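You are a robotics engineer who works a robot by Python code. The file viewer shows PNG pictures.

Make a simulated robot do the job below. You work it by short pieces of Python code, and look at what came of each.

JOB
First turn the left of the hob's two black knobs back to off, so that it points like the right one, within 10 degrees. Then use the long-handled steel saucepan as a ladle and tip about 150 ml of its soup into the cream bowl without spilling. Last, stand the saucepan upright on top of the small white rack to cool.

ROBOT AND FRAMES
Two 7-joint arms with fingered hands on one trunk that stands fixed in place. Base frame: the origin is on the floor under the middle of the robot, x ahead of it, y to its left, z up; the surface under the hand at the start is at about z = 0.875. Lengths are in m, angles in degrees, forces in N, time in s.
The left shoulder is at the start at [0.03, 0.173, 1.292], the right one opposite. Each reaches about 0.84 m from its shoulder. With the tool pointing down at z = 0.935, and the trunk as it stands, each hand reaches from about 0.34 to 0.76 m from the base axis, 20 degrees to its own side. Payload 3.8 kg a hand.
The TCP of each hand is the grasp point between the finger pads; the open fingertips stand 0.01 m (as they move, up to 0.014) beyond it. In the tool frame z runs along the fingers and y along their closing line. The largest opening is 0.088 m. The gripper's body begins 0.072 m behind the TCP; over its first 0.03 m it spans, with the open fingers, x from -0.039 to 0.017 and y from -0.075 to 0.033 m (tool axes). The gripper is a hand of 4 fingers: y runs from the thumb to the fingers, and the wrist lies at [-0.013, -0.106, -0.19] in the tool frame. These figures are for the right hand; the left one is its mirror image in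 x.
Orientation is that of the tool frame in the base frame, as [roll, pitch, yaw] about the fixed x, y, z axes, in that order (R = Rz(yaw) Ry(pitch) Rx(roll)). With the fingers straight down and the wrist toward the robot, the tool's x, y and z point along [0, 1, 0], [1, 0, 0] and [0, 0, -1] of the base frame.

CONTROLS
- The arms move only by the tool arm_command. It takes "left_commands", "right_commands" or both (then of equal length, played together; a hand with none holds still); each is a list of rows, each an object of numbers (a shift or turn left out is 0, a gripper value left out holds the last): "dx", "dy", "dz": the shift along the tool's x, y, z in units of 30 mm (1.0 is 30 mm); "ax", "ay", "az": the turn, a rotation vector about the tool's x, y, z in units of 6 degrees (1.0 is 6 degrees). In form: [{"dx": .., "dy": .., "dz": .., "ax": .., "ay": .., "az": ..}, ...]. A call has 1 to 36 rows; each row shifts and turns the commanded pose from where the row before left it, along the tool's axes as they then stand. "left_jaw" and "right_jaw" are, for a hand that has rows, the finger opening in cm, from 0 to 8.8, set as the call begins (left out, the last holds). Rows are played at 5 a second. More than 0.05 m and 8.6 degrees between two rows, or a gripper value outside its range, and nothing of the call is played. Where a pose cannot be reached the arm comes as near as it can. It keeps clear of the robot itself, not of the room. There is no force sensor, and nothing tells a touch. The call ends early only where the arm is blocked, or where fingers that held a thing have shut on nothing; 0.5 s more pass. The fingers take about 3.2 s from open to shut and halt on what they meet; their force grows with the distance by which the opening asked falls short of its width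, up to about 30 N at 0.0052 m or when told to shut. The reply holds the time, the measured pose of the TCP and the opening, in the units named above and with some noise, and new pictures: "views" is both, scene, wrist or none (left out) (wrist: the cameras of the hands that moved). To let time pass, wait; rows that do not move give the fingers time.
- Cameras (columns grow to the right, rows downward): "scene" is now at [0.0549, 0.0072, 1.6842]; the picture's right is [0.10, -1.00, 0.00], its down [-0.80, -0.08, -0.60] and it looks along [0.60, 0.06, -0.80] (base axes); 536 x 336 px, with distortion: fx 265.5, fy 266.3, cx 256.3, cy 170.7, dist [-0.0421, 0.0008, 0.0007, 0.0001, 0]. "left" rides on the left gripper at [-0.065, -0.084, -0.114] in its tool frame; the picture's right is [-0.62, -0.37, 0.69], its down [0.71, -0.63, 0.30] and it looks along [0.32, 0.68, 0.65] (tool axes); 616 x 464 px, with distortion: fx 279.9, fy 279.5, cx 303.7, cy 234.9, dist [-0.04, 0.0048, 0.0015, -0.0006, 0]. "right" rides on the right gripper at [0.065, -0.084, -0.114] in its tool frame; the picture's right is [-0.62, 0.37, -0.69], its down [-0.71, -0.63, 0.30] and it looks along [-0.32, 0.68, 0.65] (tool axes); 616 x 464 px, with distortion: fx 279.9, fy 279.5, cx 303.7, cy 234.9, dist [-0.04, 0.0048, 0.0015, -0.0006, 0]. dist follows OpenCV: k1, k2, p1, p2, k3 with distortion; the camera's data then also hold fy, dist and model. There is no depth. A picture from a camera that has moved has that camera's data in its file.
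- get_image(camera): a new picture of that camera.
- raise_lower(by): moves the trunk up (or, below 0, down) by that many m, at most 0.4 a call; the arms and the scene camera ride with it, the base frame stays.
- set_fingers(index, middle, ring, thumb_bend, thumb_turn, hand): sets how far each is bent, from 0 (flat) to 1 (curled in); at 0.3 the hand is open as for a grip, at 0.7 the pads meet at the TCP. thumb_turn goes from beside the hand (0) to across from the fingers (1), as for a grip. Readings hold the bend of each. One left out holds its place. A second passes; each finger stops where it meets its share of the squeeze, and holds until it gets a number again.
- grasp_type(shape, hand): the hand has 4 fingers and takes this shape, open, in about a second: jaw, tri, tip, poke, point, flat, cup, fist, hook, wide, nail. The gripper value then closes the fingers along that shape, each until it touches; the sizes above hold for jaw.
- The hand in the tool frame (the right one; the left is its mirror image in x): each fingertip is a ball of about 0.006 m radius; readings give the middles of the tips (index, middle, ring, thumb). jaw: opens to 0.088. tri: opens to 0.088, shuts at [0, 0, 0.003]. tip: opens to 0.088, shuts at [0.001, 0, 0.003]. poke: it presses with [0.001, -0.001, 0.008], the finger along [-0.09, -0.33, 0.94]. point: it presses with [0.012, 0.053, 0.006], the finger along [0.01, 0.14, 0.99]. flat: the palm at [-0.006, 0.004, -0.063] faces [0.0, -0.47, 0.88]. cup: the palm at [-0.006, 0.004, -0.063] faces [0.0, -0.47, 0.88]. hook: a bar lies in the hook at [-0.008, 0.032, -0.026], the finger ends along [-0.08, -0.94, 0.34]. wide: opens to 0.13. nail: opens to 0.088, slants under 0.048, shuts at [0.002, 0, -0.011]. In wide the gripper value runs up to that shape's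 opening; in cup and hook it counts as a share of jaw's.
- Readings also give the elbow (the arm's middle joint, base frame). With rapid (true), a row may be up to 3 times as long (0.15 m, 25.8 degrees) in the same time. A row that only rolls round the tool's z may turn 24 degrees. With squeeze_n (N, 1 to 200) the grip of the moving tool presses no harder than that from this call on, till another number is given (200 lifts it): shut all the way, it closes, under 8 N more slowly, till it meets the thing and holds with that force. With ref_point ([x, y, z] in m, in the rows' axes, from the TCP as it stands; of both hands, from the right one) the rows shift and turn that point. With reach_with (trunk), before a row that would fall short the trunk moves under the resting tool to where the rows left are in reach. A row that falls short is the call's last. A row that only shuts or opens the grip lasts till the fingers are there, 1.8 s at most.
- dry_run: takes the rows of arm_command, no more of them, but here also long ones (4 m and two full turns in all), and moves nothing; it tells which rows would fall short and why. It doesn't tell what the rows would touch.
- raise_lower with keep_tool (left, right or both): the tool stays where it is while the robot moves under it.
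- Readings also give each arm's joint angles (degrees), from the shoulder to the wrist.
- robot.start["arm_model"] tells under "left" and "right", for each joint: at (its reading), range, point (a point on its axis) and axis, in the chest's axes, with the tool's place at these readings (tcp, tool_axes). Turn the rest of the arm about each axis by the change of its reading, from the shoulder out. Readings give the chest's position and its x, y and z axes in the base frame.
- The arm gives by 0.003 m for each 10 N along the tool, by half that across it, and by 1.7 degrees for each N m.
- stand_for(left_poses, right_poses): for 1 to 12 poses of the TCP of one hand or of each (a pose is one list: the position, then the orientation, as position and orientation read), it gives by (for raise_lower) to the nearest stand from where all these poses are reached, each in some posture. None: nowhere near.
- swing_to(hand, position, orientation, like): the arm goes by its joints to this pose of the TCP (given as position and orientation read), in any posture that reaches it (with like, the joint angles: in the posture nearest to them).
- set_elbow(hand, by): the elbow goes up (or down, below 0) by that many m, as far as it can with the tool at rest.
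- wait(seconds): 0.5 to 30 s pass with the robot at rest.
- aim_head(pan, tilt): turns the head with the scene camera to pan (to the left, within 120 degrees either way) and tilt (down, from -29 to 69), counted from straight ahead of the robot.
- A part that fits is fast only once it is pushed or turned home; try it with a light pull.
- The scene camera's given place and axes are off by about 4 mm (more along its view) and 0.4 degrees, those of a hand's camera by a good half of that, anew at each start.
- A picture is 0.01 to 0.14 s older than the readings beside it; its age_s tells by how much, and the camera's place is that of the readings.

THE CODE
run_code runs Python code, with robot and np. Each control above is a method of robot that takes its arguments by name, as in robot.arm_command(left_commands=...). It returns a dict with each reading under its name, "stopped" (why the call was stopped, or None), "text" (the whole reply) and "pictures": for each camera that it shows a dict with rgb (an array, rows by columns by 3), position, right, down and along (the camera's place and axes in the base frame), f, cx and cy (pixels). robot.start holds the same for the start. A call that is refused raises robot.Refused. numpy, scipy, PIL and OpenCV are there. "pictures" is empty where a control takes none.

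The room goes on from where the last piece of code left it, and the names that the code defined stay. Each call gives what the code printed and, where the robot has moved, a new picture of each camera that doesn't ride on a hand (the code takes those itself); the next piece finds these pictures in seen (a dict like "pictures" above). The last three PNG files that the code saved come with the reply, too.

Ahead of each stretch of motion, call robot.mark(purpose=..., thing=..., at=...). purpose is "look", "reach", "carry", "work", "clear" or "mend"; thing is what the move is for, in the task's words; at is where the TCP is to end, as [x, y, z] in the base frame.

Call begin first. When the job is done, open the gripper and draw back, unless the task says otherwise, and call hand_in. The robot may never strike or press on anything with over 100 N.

Request:
begin()

```text
The code runs in /workdir/runs/start0.
time: 0.0
left_position: [0.5715, 0.1949, 1.2669]
left_orientation: [-180.0, 0.0, 89.9]
left_grip_width: 0.0877
left_shape: jaw
left_bend: [0.3, 0.3, 0.3, 0.3, 0.97]
left_fingertips: [[-0.0042, 0.049, 0.0015], [0.0093, 0.0508, 0.0042], [0.0231, 0.0498, -0.0001], [0.0004, -0.0495, 0.0011]]
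left_joint angles: [-7.4, 23.4, -5.6, 96.2, -35.8, 27.3, 23.6]
left_elbow: [0.1902, 0.253, 1.5649]
right_position: [0.4539, -0.2175, 1.3204]
right_orientation: [-180.0, 0.1, 89.9]
right_grip_width: 0.0874
right_shape: jaw
right_bend: [0.3, 0.3, 0.3, 0.3, 0.97]
right_fingertips: [[0.0043, 0.0496, 0.0018], [-0.0088, 0.0498, 0.0023], [-0.0233, 0.0499, 0.0001], [-0.0006, -0.0503, 0.0004]]
right_joint angles: [0.4, 0.1, 4.4, 116.0, -37.0, 31.7, 23.6]
right_elbow: [0.0661, -0.2804, 1.5974]
trunk travel left (down, up): [-0.299, 0.291]
chest position: [0.0005, -0.0002, 1.2915]
chest axes: [[1.0, -0.0002, -0.0002], [0.0002, 1.0, 0.0], [0.0002, 0.0, 1.0]]
head pan, tilt: [5.5, 53.0]
at 0 s; pictures: scene
```

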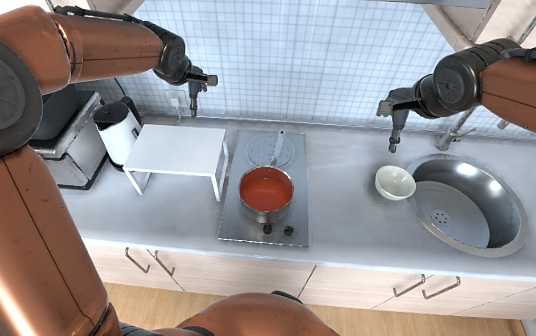

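```python
import cv2, json
from PIL import Image
print({k:(v if k not in('pictures','text') else None) for k,v in robot.start.items()})
P={}
for c in ['scene','left','right']:
    r=robot.get_image(camera=c)
    p=r['pictures'][c]; P[c]=p
    print(c,{k:v for k,v in p.items() if k!='rgb'})
im=Image.fromarray(P['scene']['rgb']); im.resize((536*3,336*3),Image.LANCZOS).save('s.png')
Image.fromarray(P['left']['rgb']).resize((1232,928),Image.LANCZOS).save('l.png')
Image.fromarray(P['right']['rgb']).resize((1232,928),Image.LANCZOS).save('r.png')
```

```text
{'stopped': None, 'text': None, 'time': 0.0, 'left_position': [0.5715, 0.1949, 1.2669], 'left_orientation': [-180.0, 0.0, 89.9], 'left_grip_width': 0.0877, 'left_shape': 'jaw', 'left_bend': [0.3, 0.3, 0.3, 0.3, 0.97], 'left_fingertips': [[-0.0042, 0.049, 0.0015], [0.0093, 0.0508, 0.0042], [0.0231, 0.0498, -0.0001], [0.0004, -0.0495, 0.0011]], 'left_joint angles': [-7.4, 23.4, -5.6, 96.2, -35.8, 27.3, 23.6], 'left_elbow': [0.1902, 0.253, 1.5649], 'right_position': [0.4539, -0.2175, 1.3204], 'right_orientation': [-180.0, 0.1, 89.9], 'right_grip_width': 0.0874, 'right_shape': 'jaw', 'right_bend': [0.3, 0.3, 0.3, 0.3, 0.97], 'right_fingertips': [[0.0043, 0.0496, 0.0018], [-0.0088, 0.0498, 0.0023], [-0.0233, 0.0499, 0.0001], [-0.0006, -0.0503, 0.0004]], 'right_joint angles': [0.4, 0.1, 4.4, 116.0, -37.0, 31.7, 23.6], 'right_elbow': [0.0661, -0.2804, 1.5974], 'trunk travel left (down, up)': [-0.299, 0.291], 'chest position': [0.0005, -0.0002, 1.2915], 'chest axes': [[1.0, -0.0002, -0.0002], [0.0002, 1.0, 0.0], [0.0002, 0.0, 1.0]], 'head pan, tilt': [5.5, 53.0], 'pictures': None, 'arm_model': {'left': {'at': [-7.42, 23.37, -5.6, 96.23, -35.84, 27.27, 23.6], 'range': [[-129.0, 129.0], [-84.0, 118.0], [-147.0, 147.0], [2.0, 147.0],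 [-164.0, 164.0], [-115.0, 115.0], [-172.0, 172.0]], 'point': [[0.0297, 0.1192, -0.1483], [0.0297, 0.1735, 0.0003], [0.0677, 0.1992, 0.0854], [0.189, 0.2539, 0.2711], [0.2893, 0.2453, 0.2573], [0.4655, 0.2082, 0.1648], [0.5077, 0.2082, 0.109]], 'axis': [[-0.0002, 0.3429, 0.9394], [0.1293, 0.9315, -0.34], [-0.3931, -0.2667, -0.88], [0.0398, 0.9512, -0.306], [-0.8706, 0.1833, 0.4566], [0.3195, 0.9164, 0.2411], [-0.6024, 0.0, 0.7982]], 'slides': [False, False, False, False, False, False, False], 'tcp': [0.5715, 0.1956, -0.0249], 'tool_axes': [[-0.0001, 1.0, 0.0], [1.0, 0.0001, 0.0007], [0.0007, 0.0, -1.0]]}, 'right': {'at': [0.38, 0.05, 4.45, 115.97, -36.99, 31.67, 23.63], 'range': [[-129.0, 129.0], [-84.0, 118.0], [-147.0, 147.0], [2.0, 147.0], [-164.0, 164.0], [-115.0, 115.0], [-172.0, 172.0]], 'point': [[0.0297, -0.1192, -0.1483], [0.0297, -0.1734, 0.0003], [0.0298, -0.2066, 0.0911], [0.0653, -0.2816, 0.304], [0.1662, -0.2715, 0.2972], [0.3476, -0.2289, 0.2182], [0.3898, -0.2289, 0.1623]], 'axis': [[0.0002, 0.3429, -0.9394], [0.0065, 0.9394, 0.3429], [0.0007, -0.3429, 0.9394], [-0.071, 0.937, 0.3421], [0.8965, 0.2103, -0.39], [-0.3199, 0.9162, -0.2412], [0.602, 0.0, -0.7985]], 'slides': [False, False, False, False, False, False, False], 'tcp': [0.4536, -0.2163, 0.0284], 'tool_axes': [[0.0002, 1.0, 0.0001], [1.0, -0.0002, 0.0002], [0.0002, 0.0001, -1.0]]}}}
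scene {'position': array([0.0549, 0.0072, 1.6842]), 'right': array([ 0.0958, -0.9954,  0.    ]), 'down': array([-0.7954, -0.0765, -0.6013]), 'along': array([ 0.5985,  0.0576, -0.799 ]), 'f': 265.5, 'cx': 256.3, 'cy': 170.7, 'fy': 266.3, 'dist': array([-0.0421,  0.0008,  0.0007,  0.0001,  0.    ]), 'model': 'radial', 'age_s': 0.109}
left {'position': array([0.4903, 0.13  , 1.3805]), 'right': array([-0.3683, -0.6205, -0.6923]), 'down': array([-0.6303,  0.7141, -0.3048]), 'along': array([ 0.6835,  0.3241, -0.6541]), 'f': 279.9, 'cx': 303.7, 'cy': 234.9, 'fy': 279.5, 'dist': array([-0.04  ,  0.0048,  0.0015, -0.0006,  0.    ]), 'model': 'radial', 'age_s': 0.082}
right {'position': array([ 0.3719, -0.1524,  1.4364]), 'right': array([ 0.3696, -0.6196,  0.6924]), 'down': array([-0.6301, -0.7148, -0.3034]), 'along': array([ 0.683 , -0.3241, -0.6546]), 'f': 279.9, 'cx': 303.7, 'cy': 234.9, 'fy': 279.5, 'dist': array([-0.04  ,  0.0048,  0.0015, -0.0006,  0.    ]), 'model': 'radial', 'age_s': 0.111}
at 0 s; pictures: s.png, l.png, r.png
```

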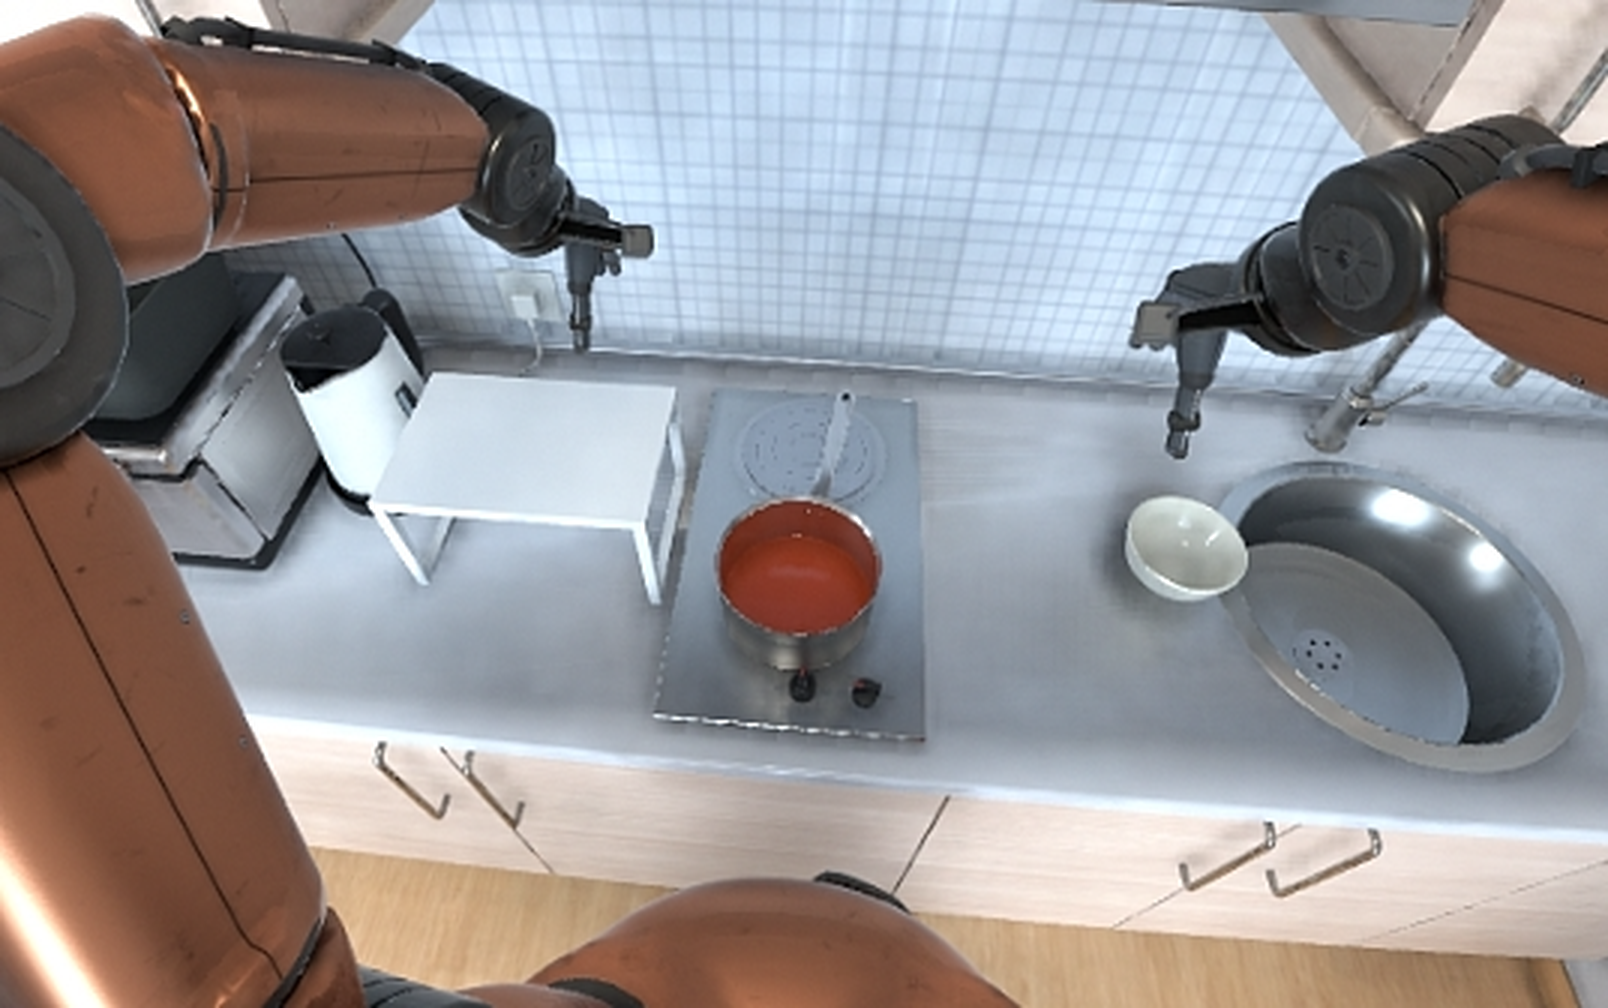

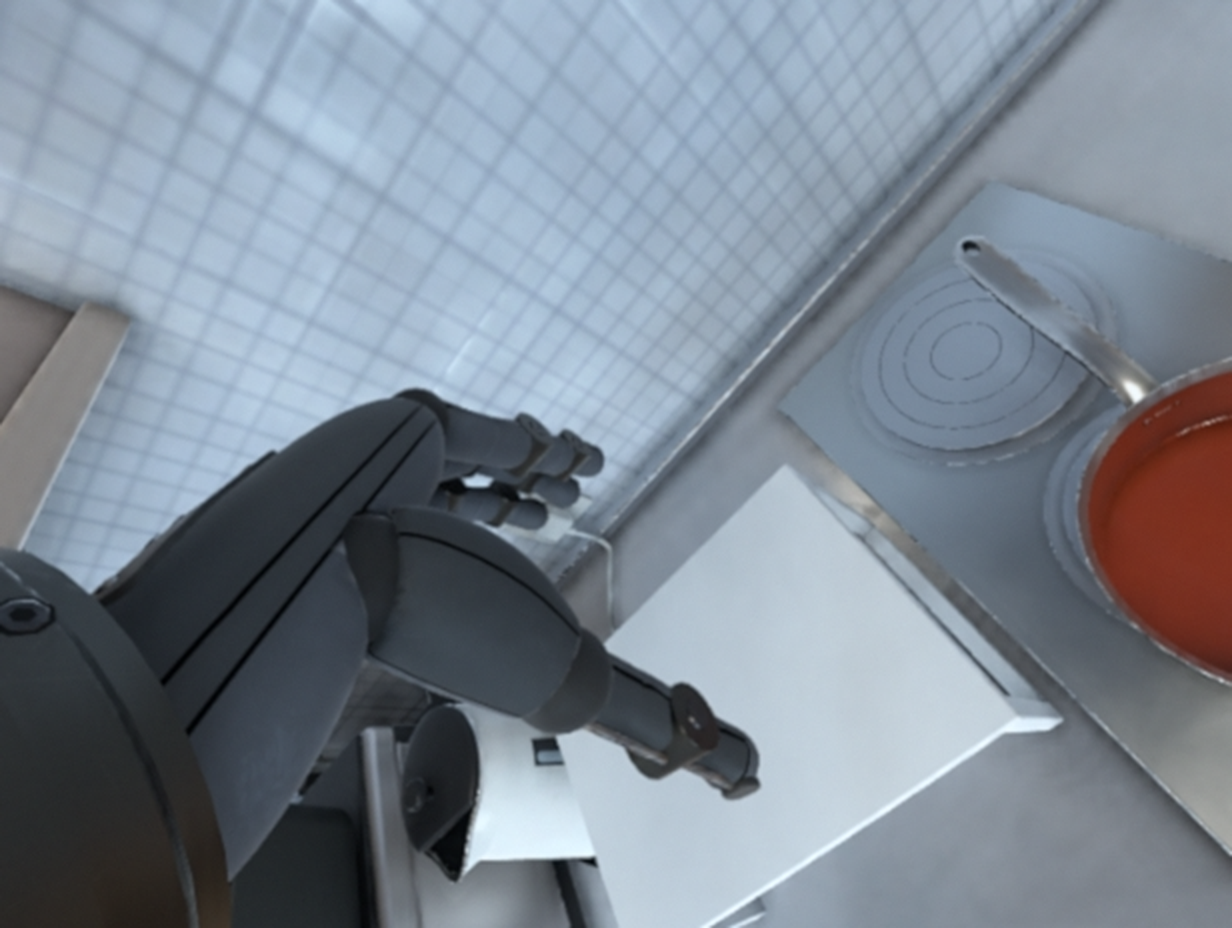

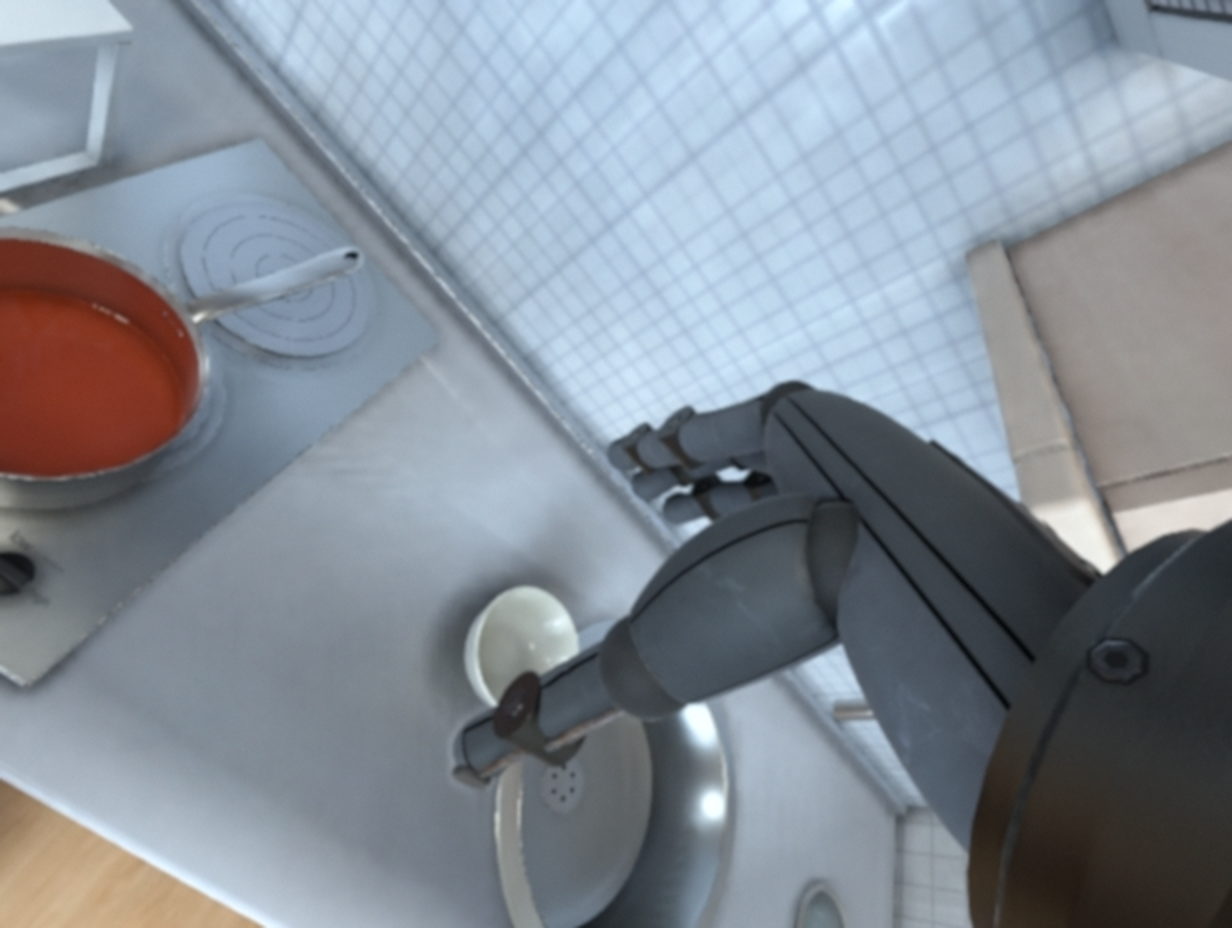

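```python
from scipy.spatial.transform import Rotation as Rot
from scipy.optimize import least_squares
from PIL import ImageDraw
def Kof(p): return np.array([[p['f'],0,p['cx']],[0,p['fy'],p['cy']],[0,0,1.]])
def ray(p,u,v):
    n=cv2.undistortPoints(np.array([[[u,v]]],float),Kof(p),np.array(p['dist'],float))[0,0]
    d=n[0]*np.array(p['right'])+n[1]*np.array(p['down'])+np.array(p['along'])
    return np.array(p['position']),d/np.linalg.norm(d)
def proj(p,X):
    X=np.atleast_2d(X).astype(float)-np.array(p['position'])
    c=np.stack([X@p['right'],X@p['down'],X@p['along']],1)
    uv,_=cv2.projectPoints(c,np.zeros(3),np.zeros(3),Kof(p),np.array(p['dist'],float))
    return uv[:,0]
def onz(p,u,v,z):
    o,d=ray(p,u,v); return o+d*(z-o[2])/d[2]
def tri(obs):
    A=np.zeros((3,3));b=np.zeros(3);rs=[]
    for p,u,v in obs:
        o,d=ray(p,u,v);M=np.eye(3)-np.outer(d,d);A+=M;b+=M@o;rs.append((o,M))
    X=np.linalg.solve(A,b)
    return X,[round(float(np.linalg.norm(M@(X-o))),4) for o,M in rs]
def crop(p,u0,v0,u1,v1,s,name,pts=None,lines=None,gamma=1.0,grid=10):
    a=p['rgb'] if isinstance(p,dict) else p
    a=(255*(np.clip(a,0,255)/255.)**gamma).astype(np.uint8)
    im=Image.fromarray(a).crop((u0,v0,u1,v1)).resize(((u1-u0)*s,(v1-v0)*s),Image.BICUBIC)
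    d=ImageDraw.Draw(im)
    f=lambda u,v:((u-u0+.5)*s,(v-v0+.5)*s)
    for u in range((u0//grid+1)*grid,u1,grid):
        x=f(u,0)[0]; d.line([(x,0),(x,7)],fill=(255,255,0)); d.text((x-8,8),str(u),fill=(255,255,0))
    for v in range((v0//grid+1)*grid,v1,grid):
        y=f(0,v)[1]; d.line([(0,y),(7,y)],fill=(255,255,0)); d.text((9,y-5),str(v),fill=(255,255,0))
    if pts is not None:
        for u,v in pts:
            x,y=f(u,v); d.ellipse([x-2,y-2,x+2,y+2],fill=(0,255,0))
    if lines is not None:
        for L in lines: d.line([f(u,v) for u,v in L],fill=(0,255,0),width=1)
    im.save(name)
def avg(c,n=8):
    ps=[robot.get_image(camera=c)['pictures'][c] for i in range(n)]
    q=dict(ps[-1]); q['rgb']=np.mean([p['rgb'] for p in ps],0).round().astype(np.uint8)
    for k in ['position','right','down','along']: q[k]=np.mean([p[k] for p in ps],0)
    return q
S0,L0,R0=avg('scene'),avg('left'),avg('right')
crop(S0,205,120,320,255,8,'s.png')
crop(L0,440,90,616,350,5,'l.png')
crop(R0,0,90,230,350,5,'r.png')
```

```text
at 0 s; pictures: s.png, l.png, r.png
```

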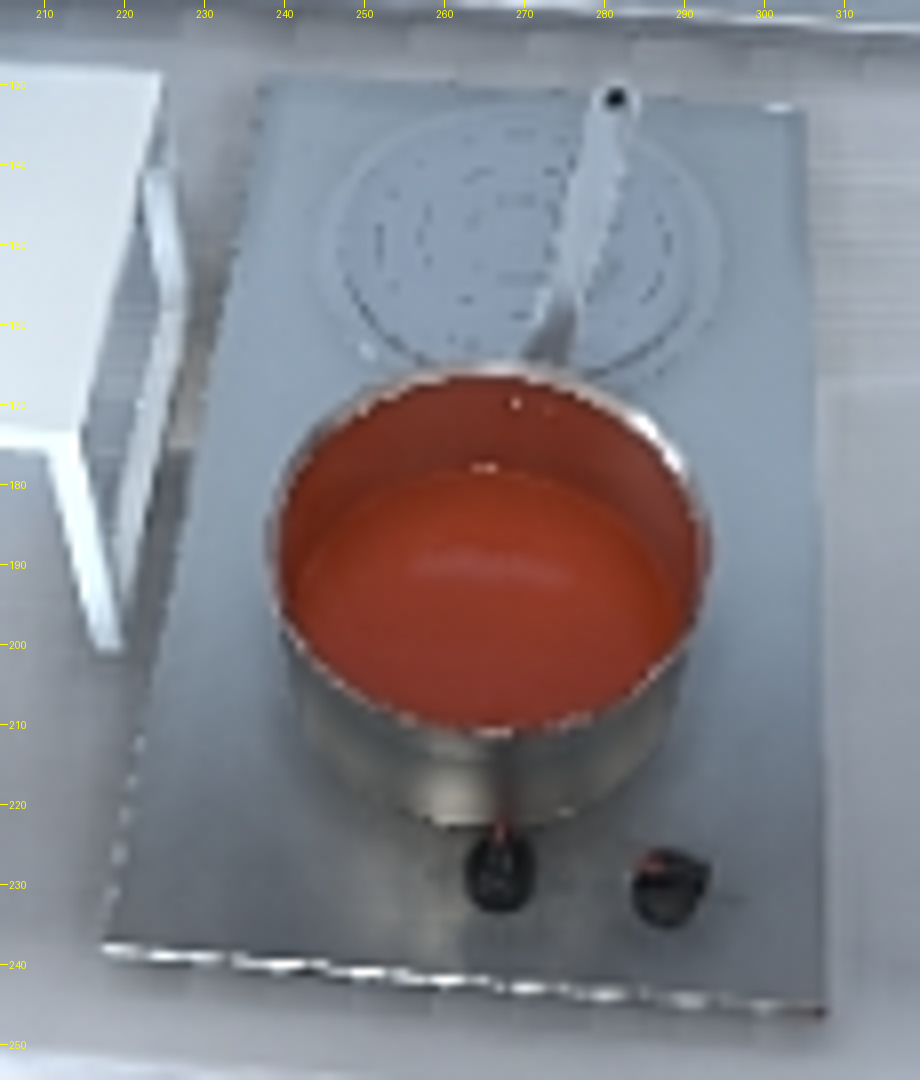

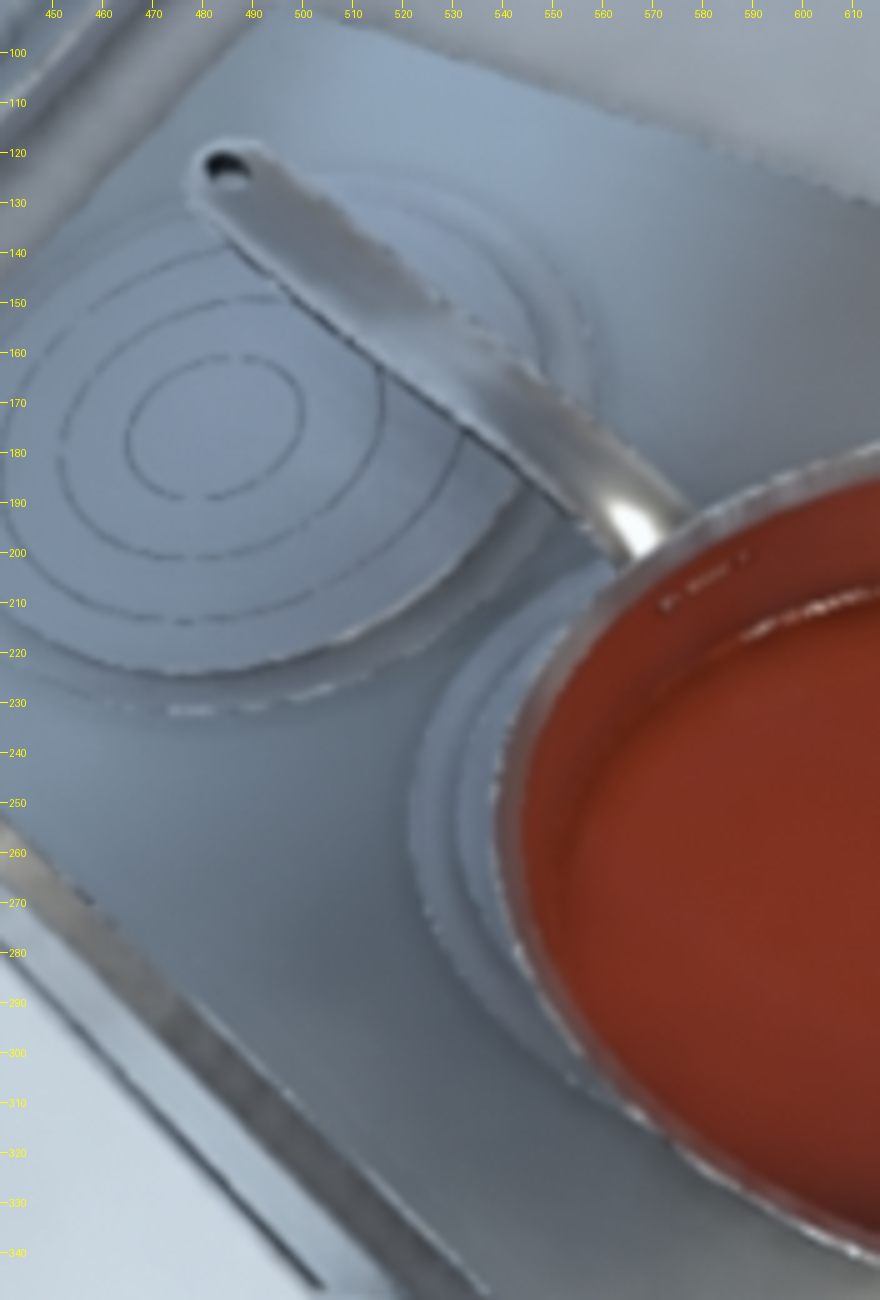

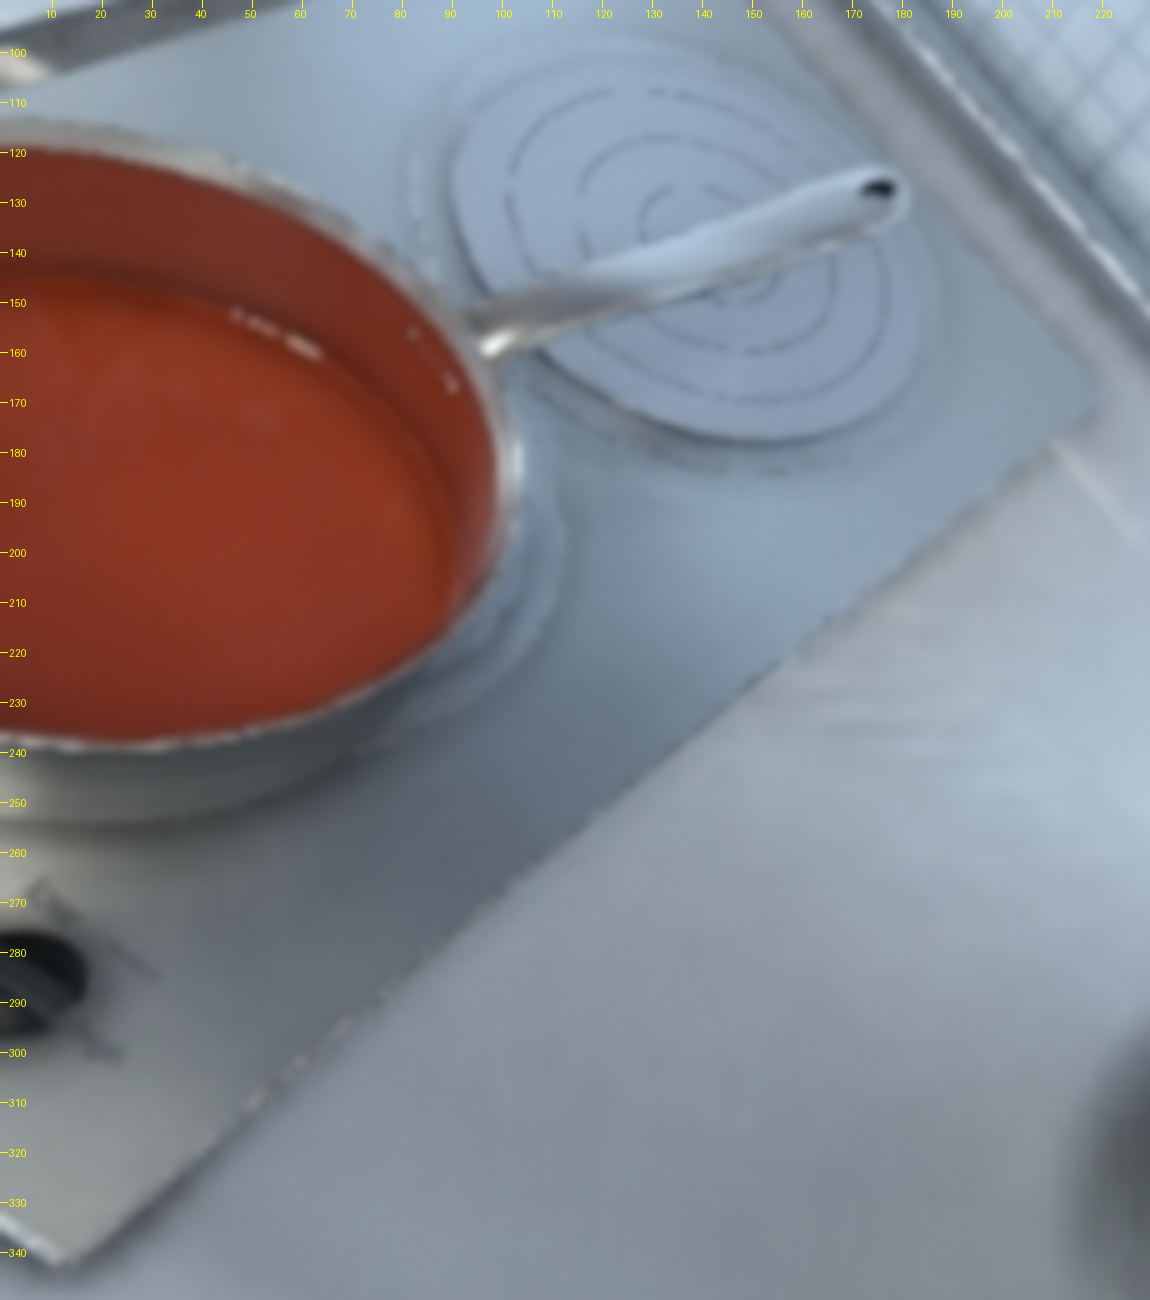

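```python
np.set_printoptions(precision=4,suppress=True,linewidth=160)
print('hole',tri([(S0,281.3,131.5),(L0,485,123.5),(R0,174.7,127.8)]))
print('hob FL',tri([(S0,237.3,129),(L0,390,203.3),(R0,130,69)]))
print('hob FR',tri([(S0,305.3,133),(L0,496,90),(R0,219.5,170)]))
print('hob NR',tri([(S0,307.5,245.7),(R0,12.5,342)]))
print('rack FR',tri([(S0,224.5,128.8),(L0,393,232),(R0,66,14)]))
print('rack NR',tri([(S0,214.2,173.5),(L0,508,357)]))
def circ(c,r,n=90):
    t=np.linspace(0,2*np.pi,n+1); return np.c_[c[0]+r*np.cos(t),c[1]+r*np.sin(t),np.full(n+1,c[2])]
def fitcirc(obs,x0):
    def res(x):
        return [np.linalg.norm(onz(p,u,v,x[2])[:2]-x[:2])-x[3] for p,u,v in obs]
    s=least_squares(res,x0); return s.x,np.std(s.fun)
def cp(p,u0,v0,s,pts): return [(p,x/s+u0-.5,y/s+v0-.5) for x,y in pts]
rim_outer=cp(S0,205,120,8,[(268,550),(712,545),(490,362),(490,738),(340,420),(650,418),(330,680),(650,678)])+\
 cp(L0,440,90,5,[(878,440),(750,483),(560,632),(505,745),(495,830),(520,960),(580,1060),(700,1170),(870,1262)])+\
 cp(R0,0,90,5,[(5,115),(150,133),(300,193),(420,275),(505,385),(522,470),(490,585),(400,677),(260,735),(120,752),(5,742)])
print('rim',fitcirc(rim_outer,[.55,0,.97,.09]))
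crop(S0,365,155,430,215,14,'s.png')
crop(R0,220,280,310,370,10,'r.png')
crop(S0,110,115,240,215,9,'l.png')
```

```text
hole (array([ 0.7709, -0.0213,  0.9824]), [0.0039, 0.0018, 0.0022])
hob FL (array([0.8847, 0.1648, 0.8704]), [0.0056, 0.0042, 0.0039])
hob FR (array([ 0.8854, -0.1282,  0.8704]), [0.0036, 0.0011, 0.0025])
hob NR (array([ 0.3844, -0.1268,  0.8675]), [0.002, 0.002])
rack FR (array([0.7245, 0.1811, 1.0242]), [0.0038, 0.0031, 0.002])
rack NR (array([0.5234, 0.18  , 1.0284]), [0.0022, 0.0022])
rim (array([0.528 , 0.0193, 0.9732, 0.09  ]), np.float64(0.0019246730847834006))
at 0 s; pictures: s.png, r.png, l.png
```

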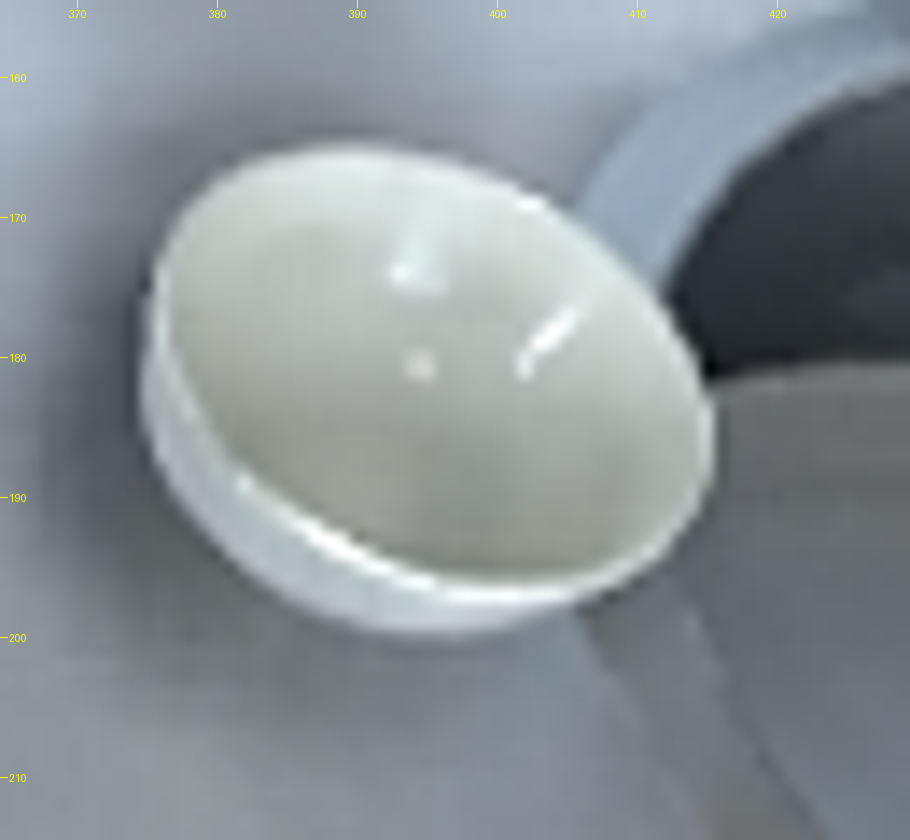

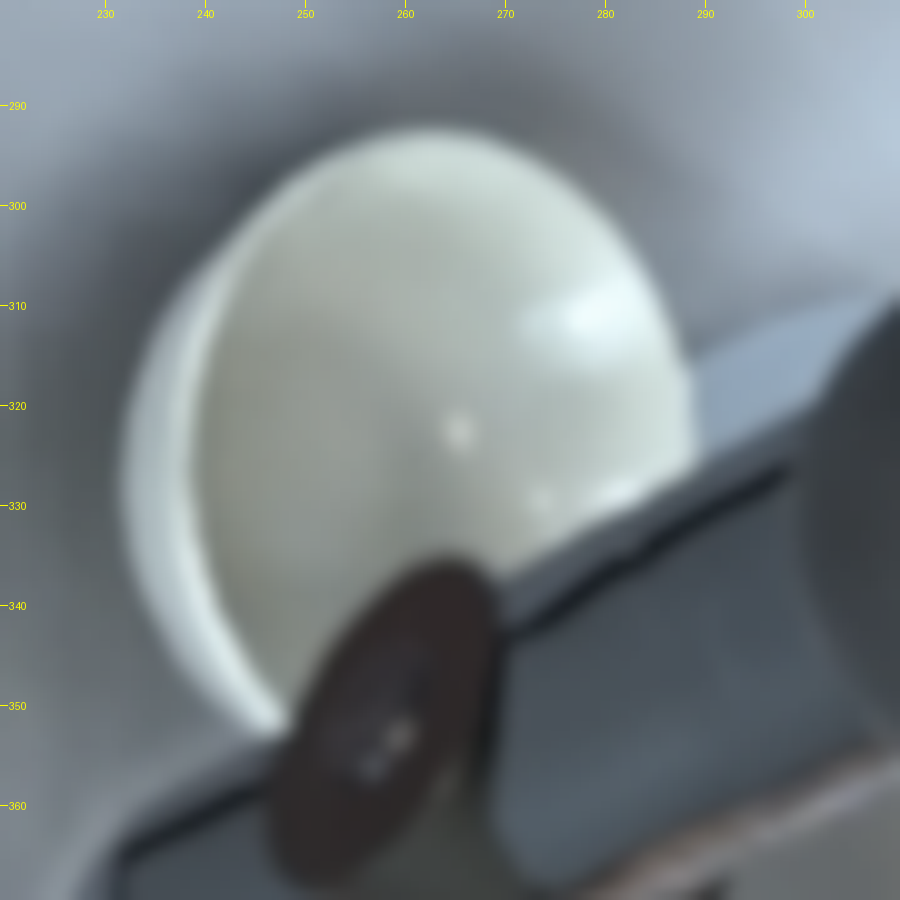

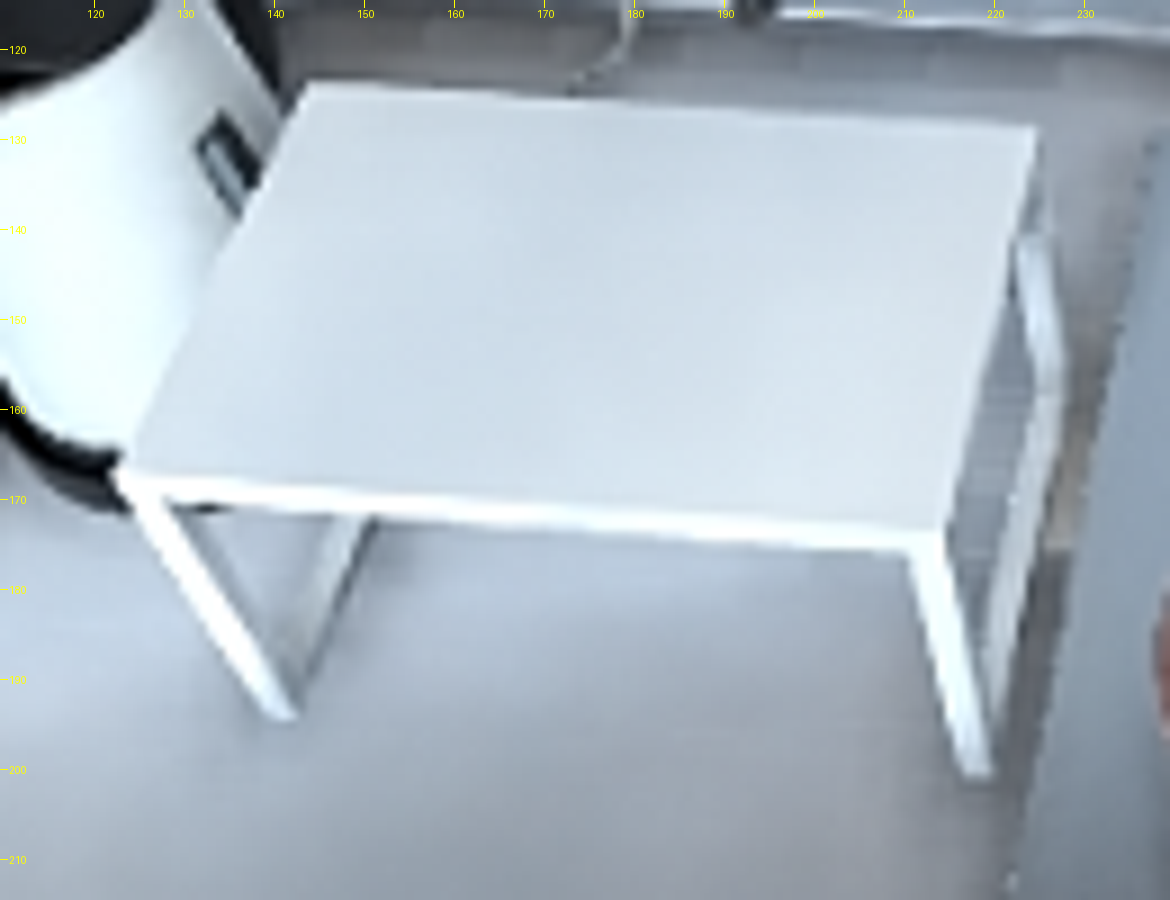

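```python
bowl_obs=cp(S0,365,155,14,[(350,143),(250,163),(175,225),(152,300),(175,400),(240,492),(330,555),(430,595),(510,603),(600,588),(680,530),(714,440),(695,345),(630,262),(540,195),(450,157)])+\
 cp(R0,220,280,10,[(430,127),(330,155),(250,222),(195,330),(175,460),(195,600),(255,720),(530,153),(610,220),(670,320),(697,430)])
print('bowl',fitcirc(bowl_obs,[.58,-.43,.93,.06]))
soup=cp(S0,205,120,8,[(490,470),(400,485),(330,535),(580,485),(650,535)])+cp(L0,440,90,5,[(870,612),(700,672),(600,790),(575,880)])+cp(R0,0,90,5,[(5,280),(150,295),(300,368),(400,455),(445,560)])
print('soup',fitcirc(soup,[.53,.02,.93,.08]))
for z in (.872,.878,.885,.9): print(z,onz(S0,267,228.8,z),onz(S0,288,230.7,z),onz(S0,267,222.8,z))
print(tri([(S0,288,230.3),(R0,2,286)]))
for uv in [(143.3,123.4),(224.5,128.8),(214.2,173.5),(122,166)]: print('rack',onz(S0,*uv,1.027))
print('rack foot',onz(S0,219.3,200.8,.875),tri([(S0,219.3,200.8),(L0,531,359.5)]))
crop(S0,252,212,302,242,22,'s.png',gamma=.6,grid=5)
```

```text
bowl (array([ 0.6379, -0.4389,  0.9117,  0.0708]), np.float64(0.001783217288374111))
soup (array([0.5181, 0.0176, 0.9105, 0.0863]), np.float64(0.0015480413766910945))
0.872 [0.429  0.0078 0.872 ] [ 0.4288 -0.0613  0.872 ] [0.4505 0.0094 0.872 ]
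0.878 [0.4262 0.0078 0.878 ] [ 0.4261 -0.0608  0.878 ] [0.4476 0.0094 0.878 ]
0.885 [0.423  0.0078 0.885 ] [ 0.4228 -0.0602  0.885 ] [0.4442 0.0093 0.885 ]
0.9 [0.4161 0.0078 0.9   ] [ 0.4159 -0.0589  0.9   ] [0.4369 0.0093 0.9   ]
(array([ 0.4285, -0.0619,  0.8743]), [0.0011, 0.0011])
rack [0.7207 0.4818 1.027 ]
rack [0.7198 0.1837 1.027 ]
rack [0.5241 0.1825 1.027 ]
rack [0.5251 0.481  1.027 ]
rack foot [0.517  0.1825 0.875 ] (array([0.5213, 0.1813, 0.8684]), [0.0026, 0.0026])
at 0 s; pictures: s.png
```

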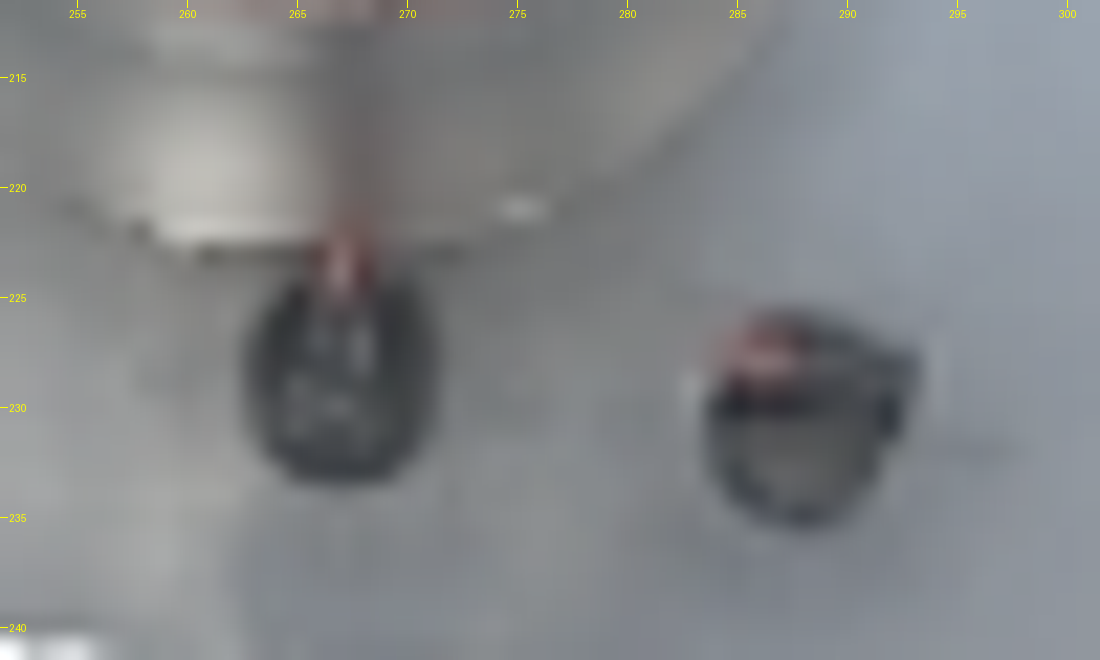

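```python
from scipy.spatial.transform import Slerp, RotationSpline
from scipy.interpolate import CubicSpline
ST=dict(robot.start)
def upd(r):
    for k,v in r.items():
        if k not in('pictures',): ST[k]=v
    if r.get('stopped'): print('STOPPED',r['stopped'])
    return r
def pose(h): return np.array(ST[h+'_position']),Rot.from_euler('xyz',ST[h+'_orientation'],degrees=True)
RD=Rot.from_matrix(np.array([[0,1,0],[1,0,0],[0,0,-1.]]).T)
def Rz(a): return Rot.from_euler('z',a,degrees=True)
def Ry(a): return Rot.from_euler('y',a,degrees=True)
def Rx(a): return Rot.from_euler('x',a,degrees=True)
def ori(yaw=0,tilt=0,roll=0): return Rz(yaw)*Rx(roll)*Ry(-tilt)*RD
def p6(p,R): return [float(x) for x in p]+[float(x) for x in R.as_euler('xyz',degrees=True)]
def rows_of(poses):
    out=[]
    for (p0,R0_),(p1,R1) in zip(poses[:-1],poses[1:]):
        d=R0_.inv().apply(p1-p0)/.03; a=np.degrees((R0_.inv()*R1).as_rotvec())/6
        out.append(dict(dx=float(d[0]),dy=float(d[1]),dz=float(d[2]),ax=float(a[0]),ay=float(a[1]),az=float(a[2])))
    return out
def ease(n,ramp=.3):
    t=(np.arange(n)+.5)/n; v=np.minimum(1,np.minimum(t,1-t)/ramp); v=np.sin(v*np.pi/2)**1.5
    return np.r_[0,np.cumsum(v)/v.sum()]
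def path(wps,step=.03,astep=6,n=None,ramp=.3):
    from scipy.interpolate import PchipInterpolator
    d=[max(np.linalg.norm(b[0]-a[0])/step,np.degrees((a[1].inv()*b[1]).magnitude())/astep,1e-3) for a,b in zip(wps[:-1],wps[1:])]
    s=np.r_[0,np.cumsum(d)]
    if n is None: n=max(2,int(np.ceil(s[-1]*1.38)))
    q=np.clip(ease(n,ramp)*s[-1],0,s[-1])
    Pp=PchipInterpolator(s,np.array([w[0] for w in wps]))(q)
    Rs=Slerp(s,Rot.concatenate([w[1] for w in wps]))(q)
    return [(Pp[i],Rs[i]) for i in range(n+1)]
def W(p,R): return (np.array(p,float),R)
def show(h):
    print(h,'t',ST['time'],ST[h+'_position'],ST[h+'_orientation'],'w',ST[h+'_grip_width'],'bend',ST[h+'_bend'],'\n  q',ST[h+'_joint angles'],'elbow',ST[h+'_elbow'],'chest',ST['chest position'],'\n  tips',ST[h+'_fingertips'])
def play(h,poses,**kw):
    rows=rows_of(poses); r=None
    for i in range(0,len(rows),36):
        r=upd(robot.arm_command(**{h+'_commands':rows[i:i+36]},**kw))
        if r.get('stopped'): break
    p,R=pose(h); print('err mm',(p-poses[-1][0])*1000,'deg',np.degrees((R*poses[-1][1].inv()).as_rotvec())); show(h); return r
def dry(h,poses):
    r=robot.dry_run(**{h+'_commands':rows_of(poses)}); print(r['text']); return r
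AM=robot.start['arm_model']
def fk(h,q,chest=None):
    m=AM[h]; R=np.eye(3); t=np.array(ST['chest position'] if chest is None else chest,float); pts=[]
    for i in range(7):
        a=np.array(m['axis'][i]);pt=np.array(m['point'][i]); pts.append(R@pt+t)
        Ri=Rot.from_rotvec(a/np.linalg.norm(a)*np.radians(q[i]-m['at'][i])).as_matrix()
        t=t+R@(pt-Ri@pt); R=R@Ri
    return R@np.array(m['tcp'])+t,Rot.from_matrix(R@np.array(m['tool_axes']).T),np.array(pts)
Rk=ori(-10,28)
pp=path([pose('left'),W([.39,.022,.955],Rk)]); print(len(pp))
dry('left',pp+[W([.414,.02,.892],Rk),W([.414,-.003,.892],Rk)])
# pan grasp reach
hd=np.array([.986,-.165,0]); C=np.array([.528,.019,0])
for s in (.125,.14):
  for tilt in (28,15):
    Rg=ori(80.5,tilt); palm=C+hd*s+[0,0,.985]; pg=palm-Rg.apply([0,.004+.88*.012,-.063+.47*.012])
    print(s,tilt,pg,pg+Rg.apply([-.013,-.106,-.19]),robot.stand_for(right_poses=[p6(pg,Rg)])['text'])
```

```text
20
every row is in reach
left fingertips at the last pose, as now bent (base frame): [[0.457, -0.015, 0.913], [0.461, -0.002, 0.913], [0.462, 0.012, 0.916], [0.372, 0.005, 0.868]]
0.125 28 [0.6536 0.0123 0.9275] [ 0.6362 -0.1702  1.0455] by: None
0.125 15 [ 0.6514 -0.0009  0.9258] [ 0.6392 -0.1525  1.0819] by: None
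0.14 28 [0.6684 0.0098 0.9275] [ 0.651  -0.1727  1.0455] by: None
0.14 15 [ 0.6662 -0.0033  0.9258] [ 0.654  -0.155   1.0819] by: None
at 0 s; pictures: scene
```

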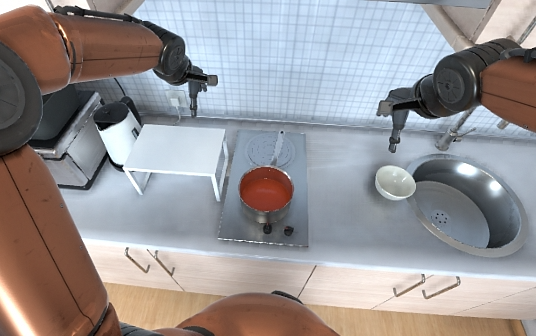

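```python
PALM=np.array([0,.004,-.063]); AL=np.array([0,.882,.471]); NM=np.array([0,-.471,.882]); WR=np.array([-.013,-.106,-.19])
def gpose(ang,s=.125,tilt=28,z=.985,C=C,dy=0):
    hd=Rz(ang).apply([1,0,0]); Rg=ori(90+ang+dy,tilt); palm=np.array([C[0],C[1],z])+hd*s
    return palm-Rg.apply(PALM+.012*AL),Rg
for ang in (-9.5,-15,-20,-25,-30,-40):
    g=gpose(ang); w=g[0]+g[1].apply(WR)
    print(ang,w,np.hypot(w[0]-.03,w[1]+.173),robot.stand_for(right_poses=[p6(*g)])['text'])
for ang in (-9.5,-20):
    dry('right',[pose('right'),gpose(ang)])
for e in (2,8,13,20,30,40,50):
    pts=fk('right',[0,0,0,e,0,0,0])[2]; print(e,np.linalg.norm(pts[5]-pts[1]))
```

```text
-9.5 [ 0.6363 -0.1702  1.0455] 0.6062627690698319 by: None
-15 [ 0.6176 -0.1797  1.0455] 0.5876615062470415 by: -0.2
-20 [ 0.6    -0.1868  1.0455] 0.570129417118379 by: -0.2
-25 [ 0.5818 -0.1923  1.0455] 0.5520914028166304 by: -0.2
-30 [ 0.5631 -0.1961  1.0455] 0.5336405147682525 by: -0.2
-40 [ 0.5252 -0.199   1.0455] 0.49592701146116114 by: -0.2
right hand would fall short: row 1 (row 1: the arm is stretched; short by 0.026 m and 4.0 degrees; the last pose is in reach with the trunk moved by -0.1 m; with reach_with the robot looks for a place from which the rows are in reach)
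right fingertips at the last pose, as now bent (base frame): [[0.656, 0.059, 0.949], [0.67, 0.058, 0.949], [0.683, 0.054, 0.951], [0.646, -0.029, 0.903]]
every row is in reach
right fingertips at the last pose, as now bent (base frame): [[0.66, 0.035, 0.949], [0.674, 0.031, 0.949], [0.687, 0.025, 0.951], [0.635, -0.049, 0.903]]
2 0.6211757406571338
8 0.623471811808406
13 0.6240819708150104
20 0.6229436765425611
30 0.6172956453520865
40 0.6069572853290746
50 0.5920076781192193
at 0 s; pictures: scene
```

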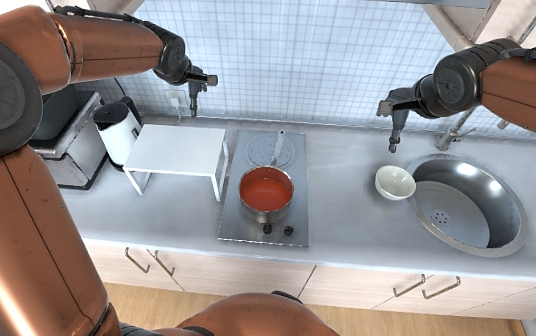

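```python
robot.mark(purpose='reach',thing='left black knob',at=[.40,.024,.935])
upd(robot.grasp_type(shape='poke',hand='left')); show('left')
pp=path([pose('left'),W([.42,.045,1.04],ori(-8,23)),W([.40,.024,.935],Rk)],step=.04)
play('left',pp)
L1=avg('left'); S1=avg('scene')
Image.fromarray(L1['rgb']).resize((1232,928),Image.LANCZOS).save('l.png')
print(proj(L1,[[.424,.008,.88],[.424,-.061,.88]]))
```

```text
left t 1.6 [0.5714, 0.195, 1.267] [-180.0, 0.0, 89.9] w 0.0 bend [0.65, 0.92, 0.91, 1.0, 0.93] 
  q [-7.4, 23.4, -5.6, 96.2, -35.9, 27.3, 23.6] elbow [0.1902, 0.253, 1.5649] chest [0.0005, -0.0002, 1.2915] 
  tips [[-0.0011, 0.0066, 0.0036], [0.0068, -0.0035, -0.0386], [0.0205, -0.0058, -0.0414], [-0.0105, 0.0016, -0.0312]]
err mm [ 0.5 -0.7  1.1] deg [0.1158 0.0812 0.1001]
left t 5.7 [0.4005, 0.0233, 0.9361] [152.1, -0.1, 80.1] w 0.0 bend [0.71, 0.93, 0.95, 1.0, 1.0] 
  q [-67.4, 105.2, -37.0, 130.5, 28.1, -72.7, 48.2] elbow [0.1645, -0.1181, 1.2777] chest [0.0005, -0.0004, 1.2913] 
  tips [[-0.0013, 0.0001, 0.0033], [0.0072, -0.0039, -0.0391], [0.021, -0.0064, -0.0455], [-0.0047, -0.0026, -0.0351]]
[[392.4862 295.8621]
 [464.0325 214.1865]]
at 6 s; pictures: scene, l.png
```

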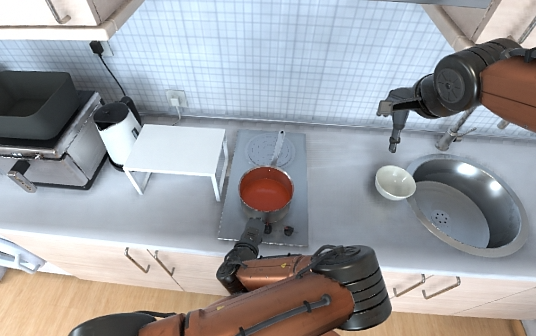

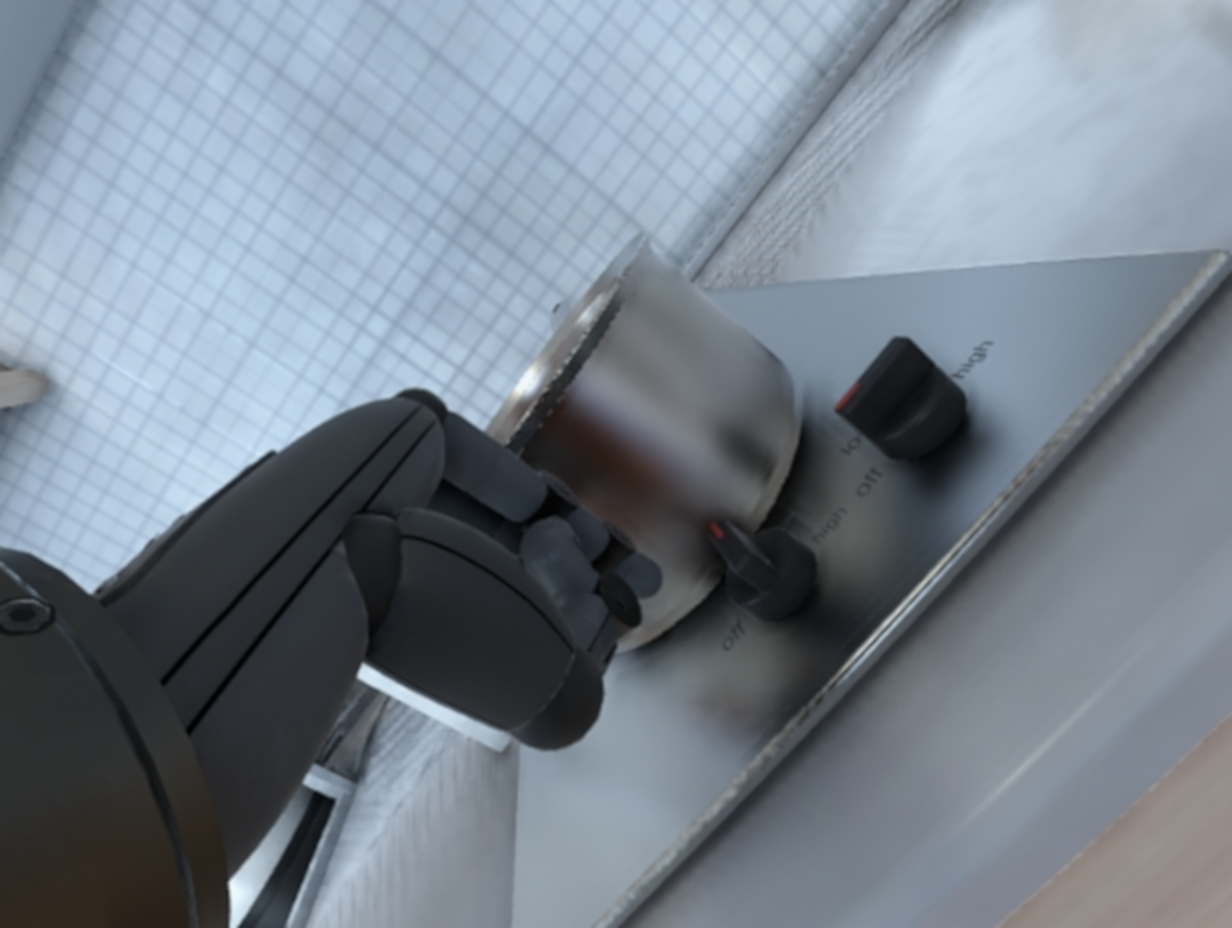

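```python
crop(L1,300,230,430,330,10,'l.png',gamma=.55)
crop(L1,405,155,505,245,11,'r.png',gamma=.55)
crop(L1,220,100,420,340,5,'s.png',gamma=.8)
```

```text
at 6 s; pictures: l.png, r.png, s.png
```

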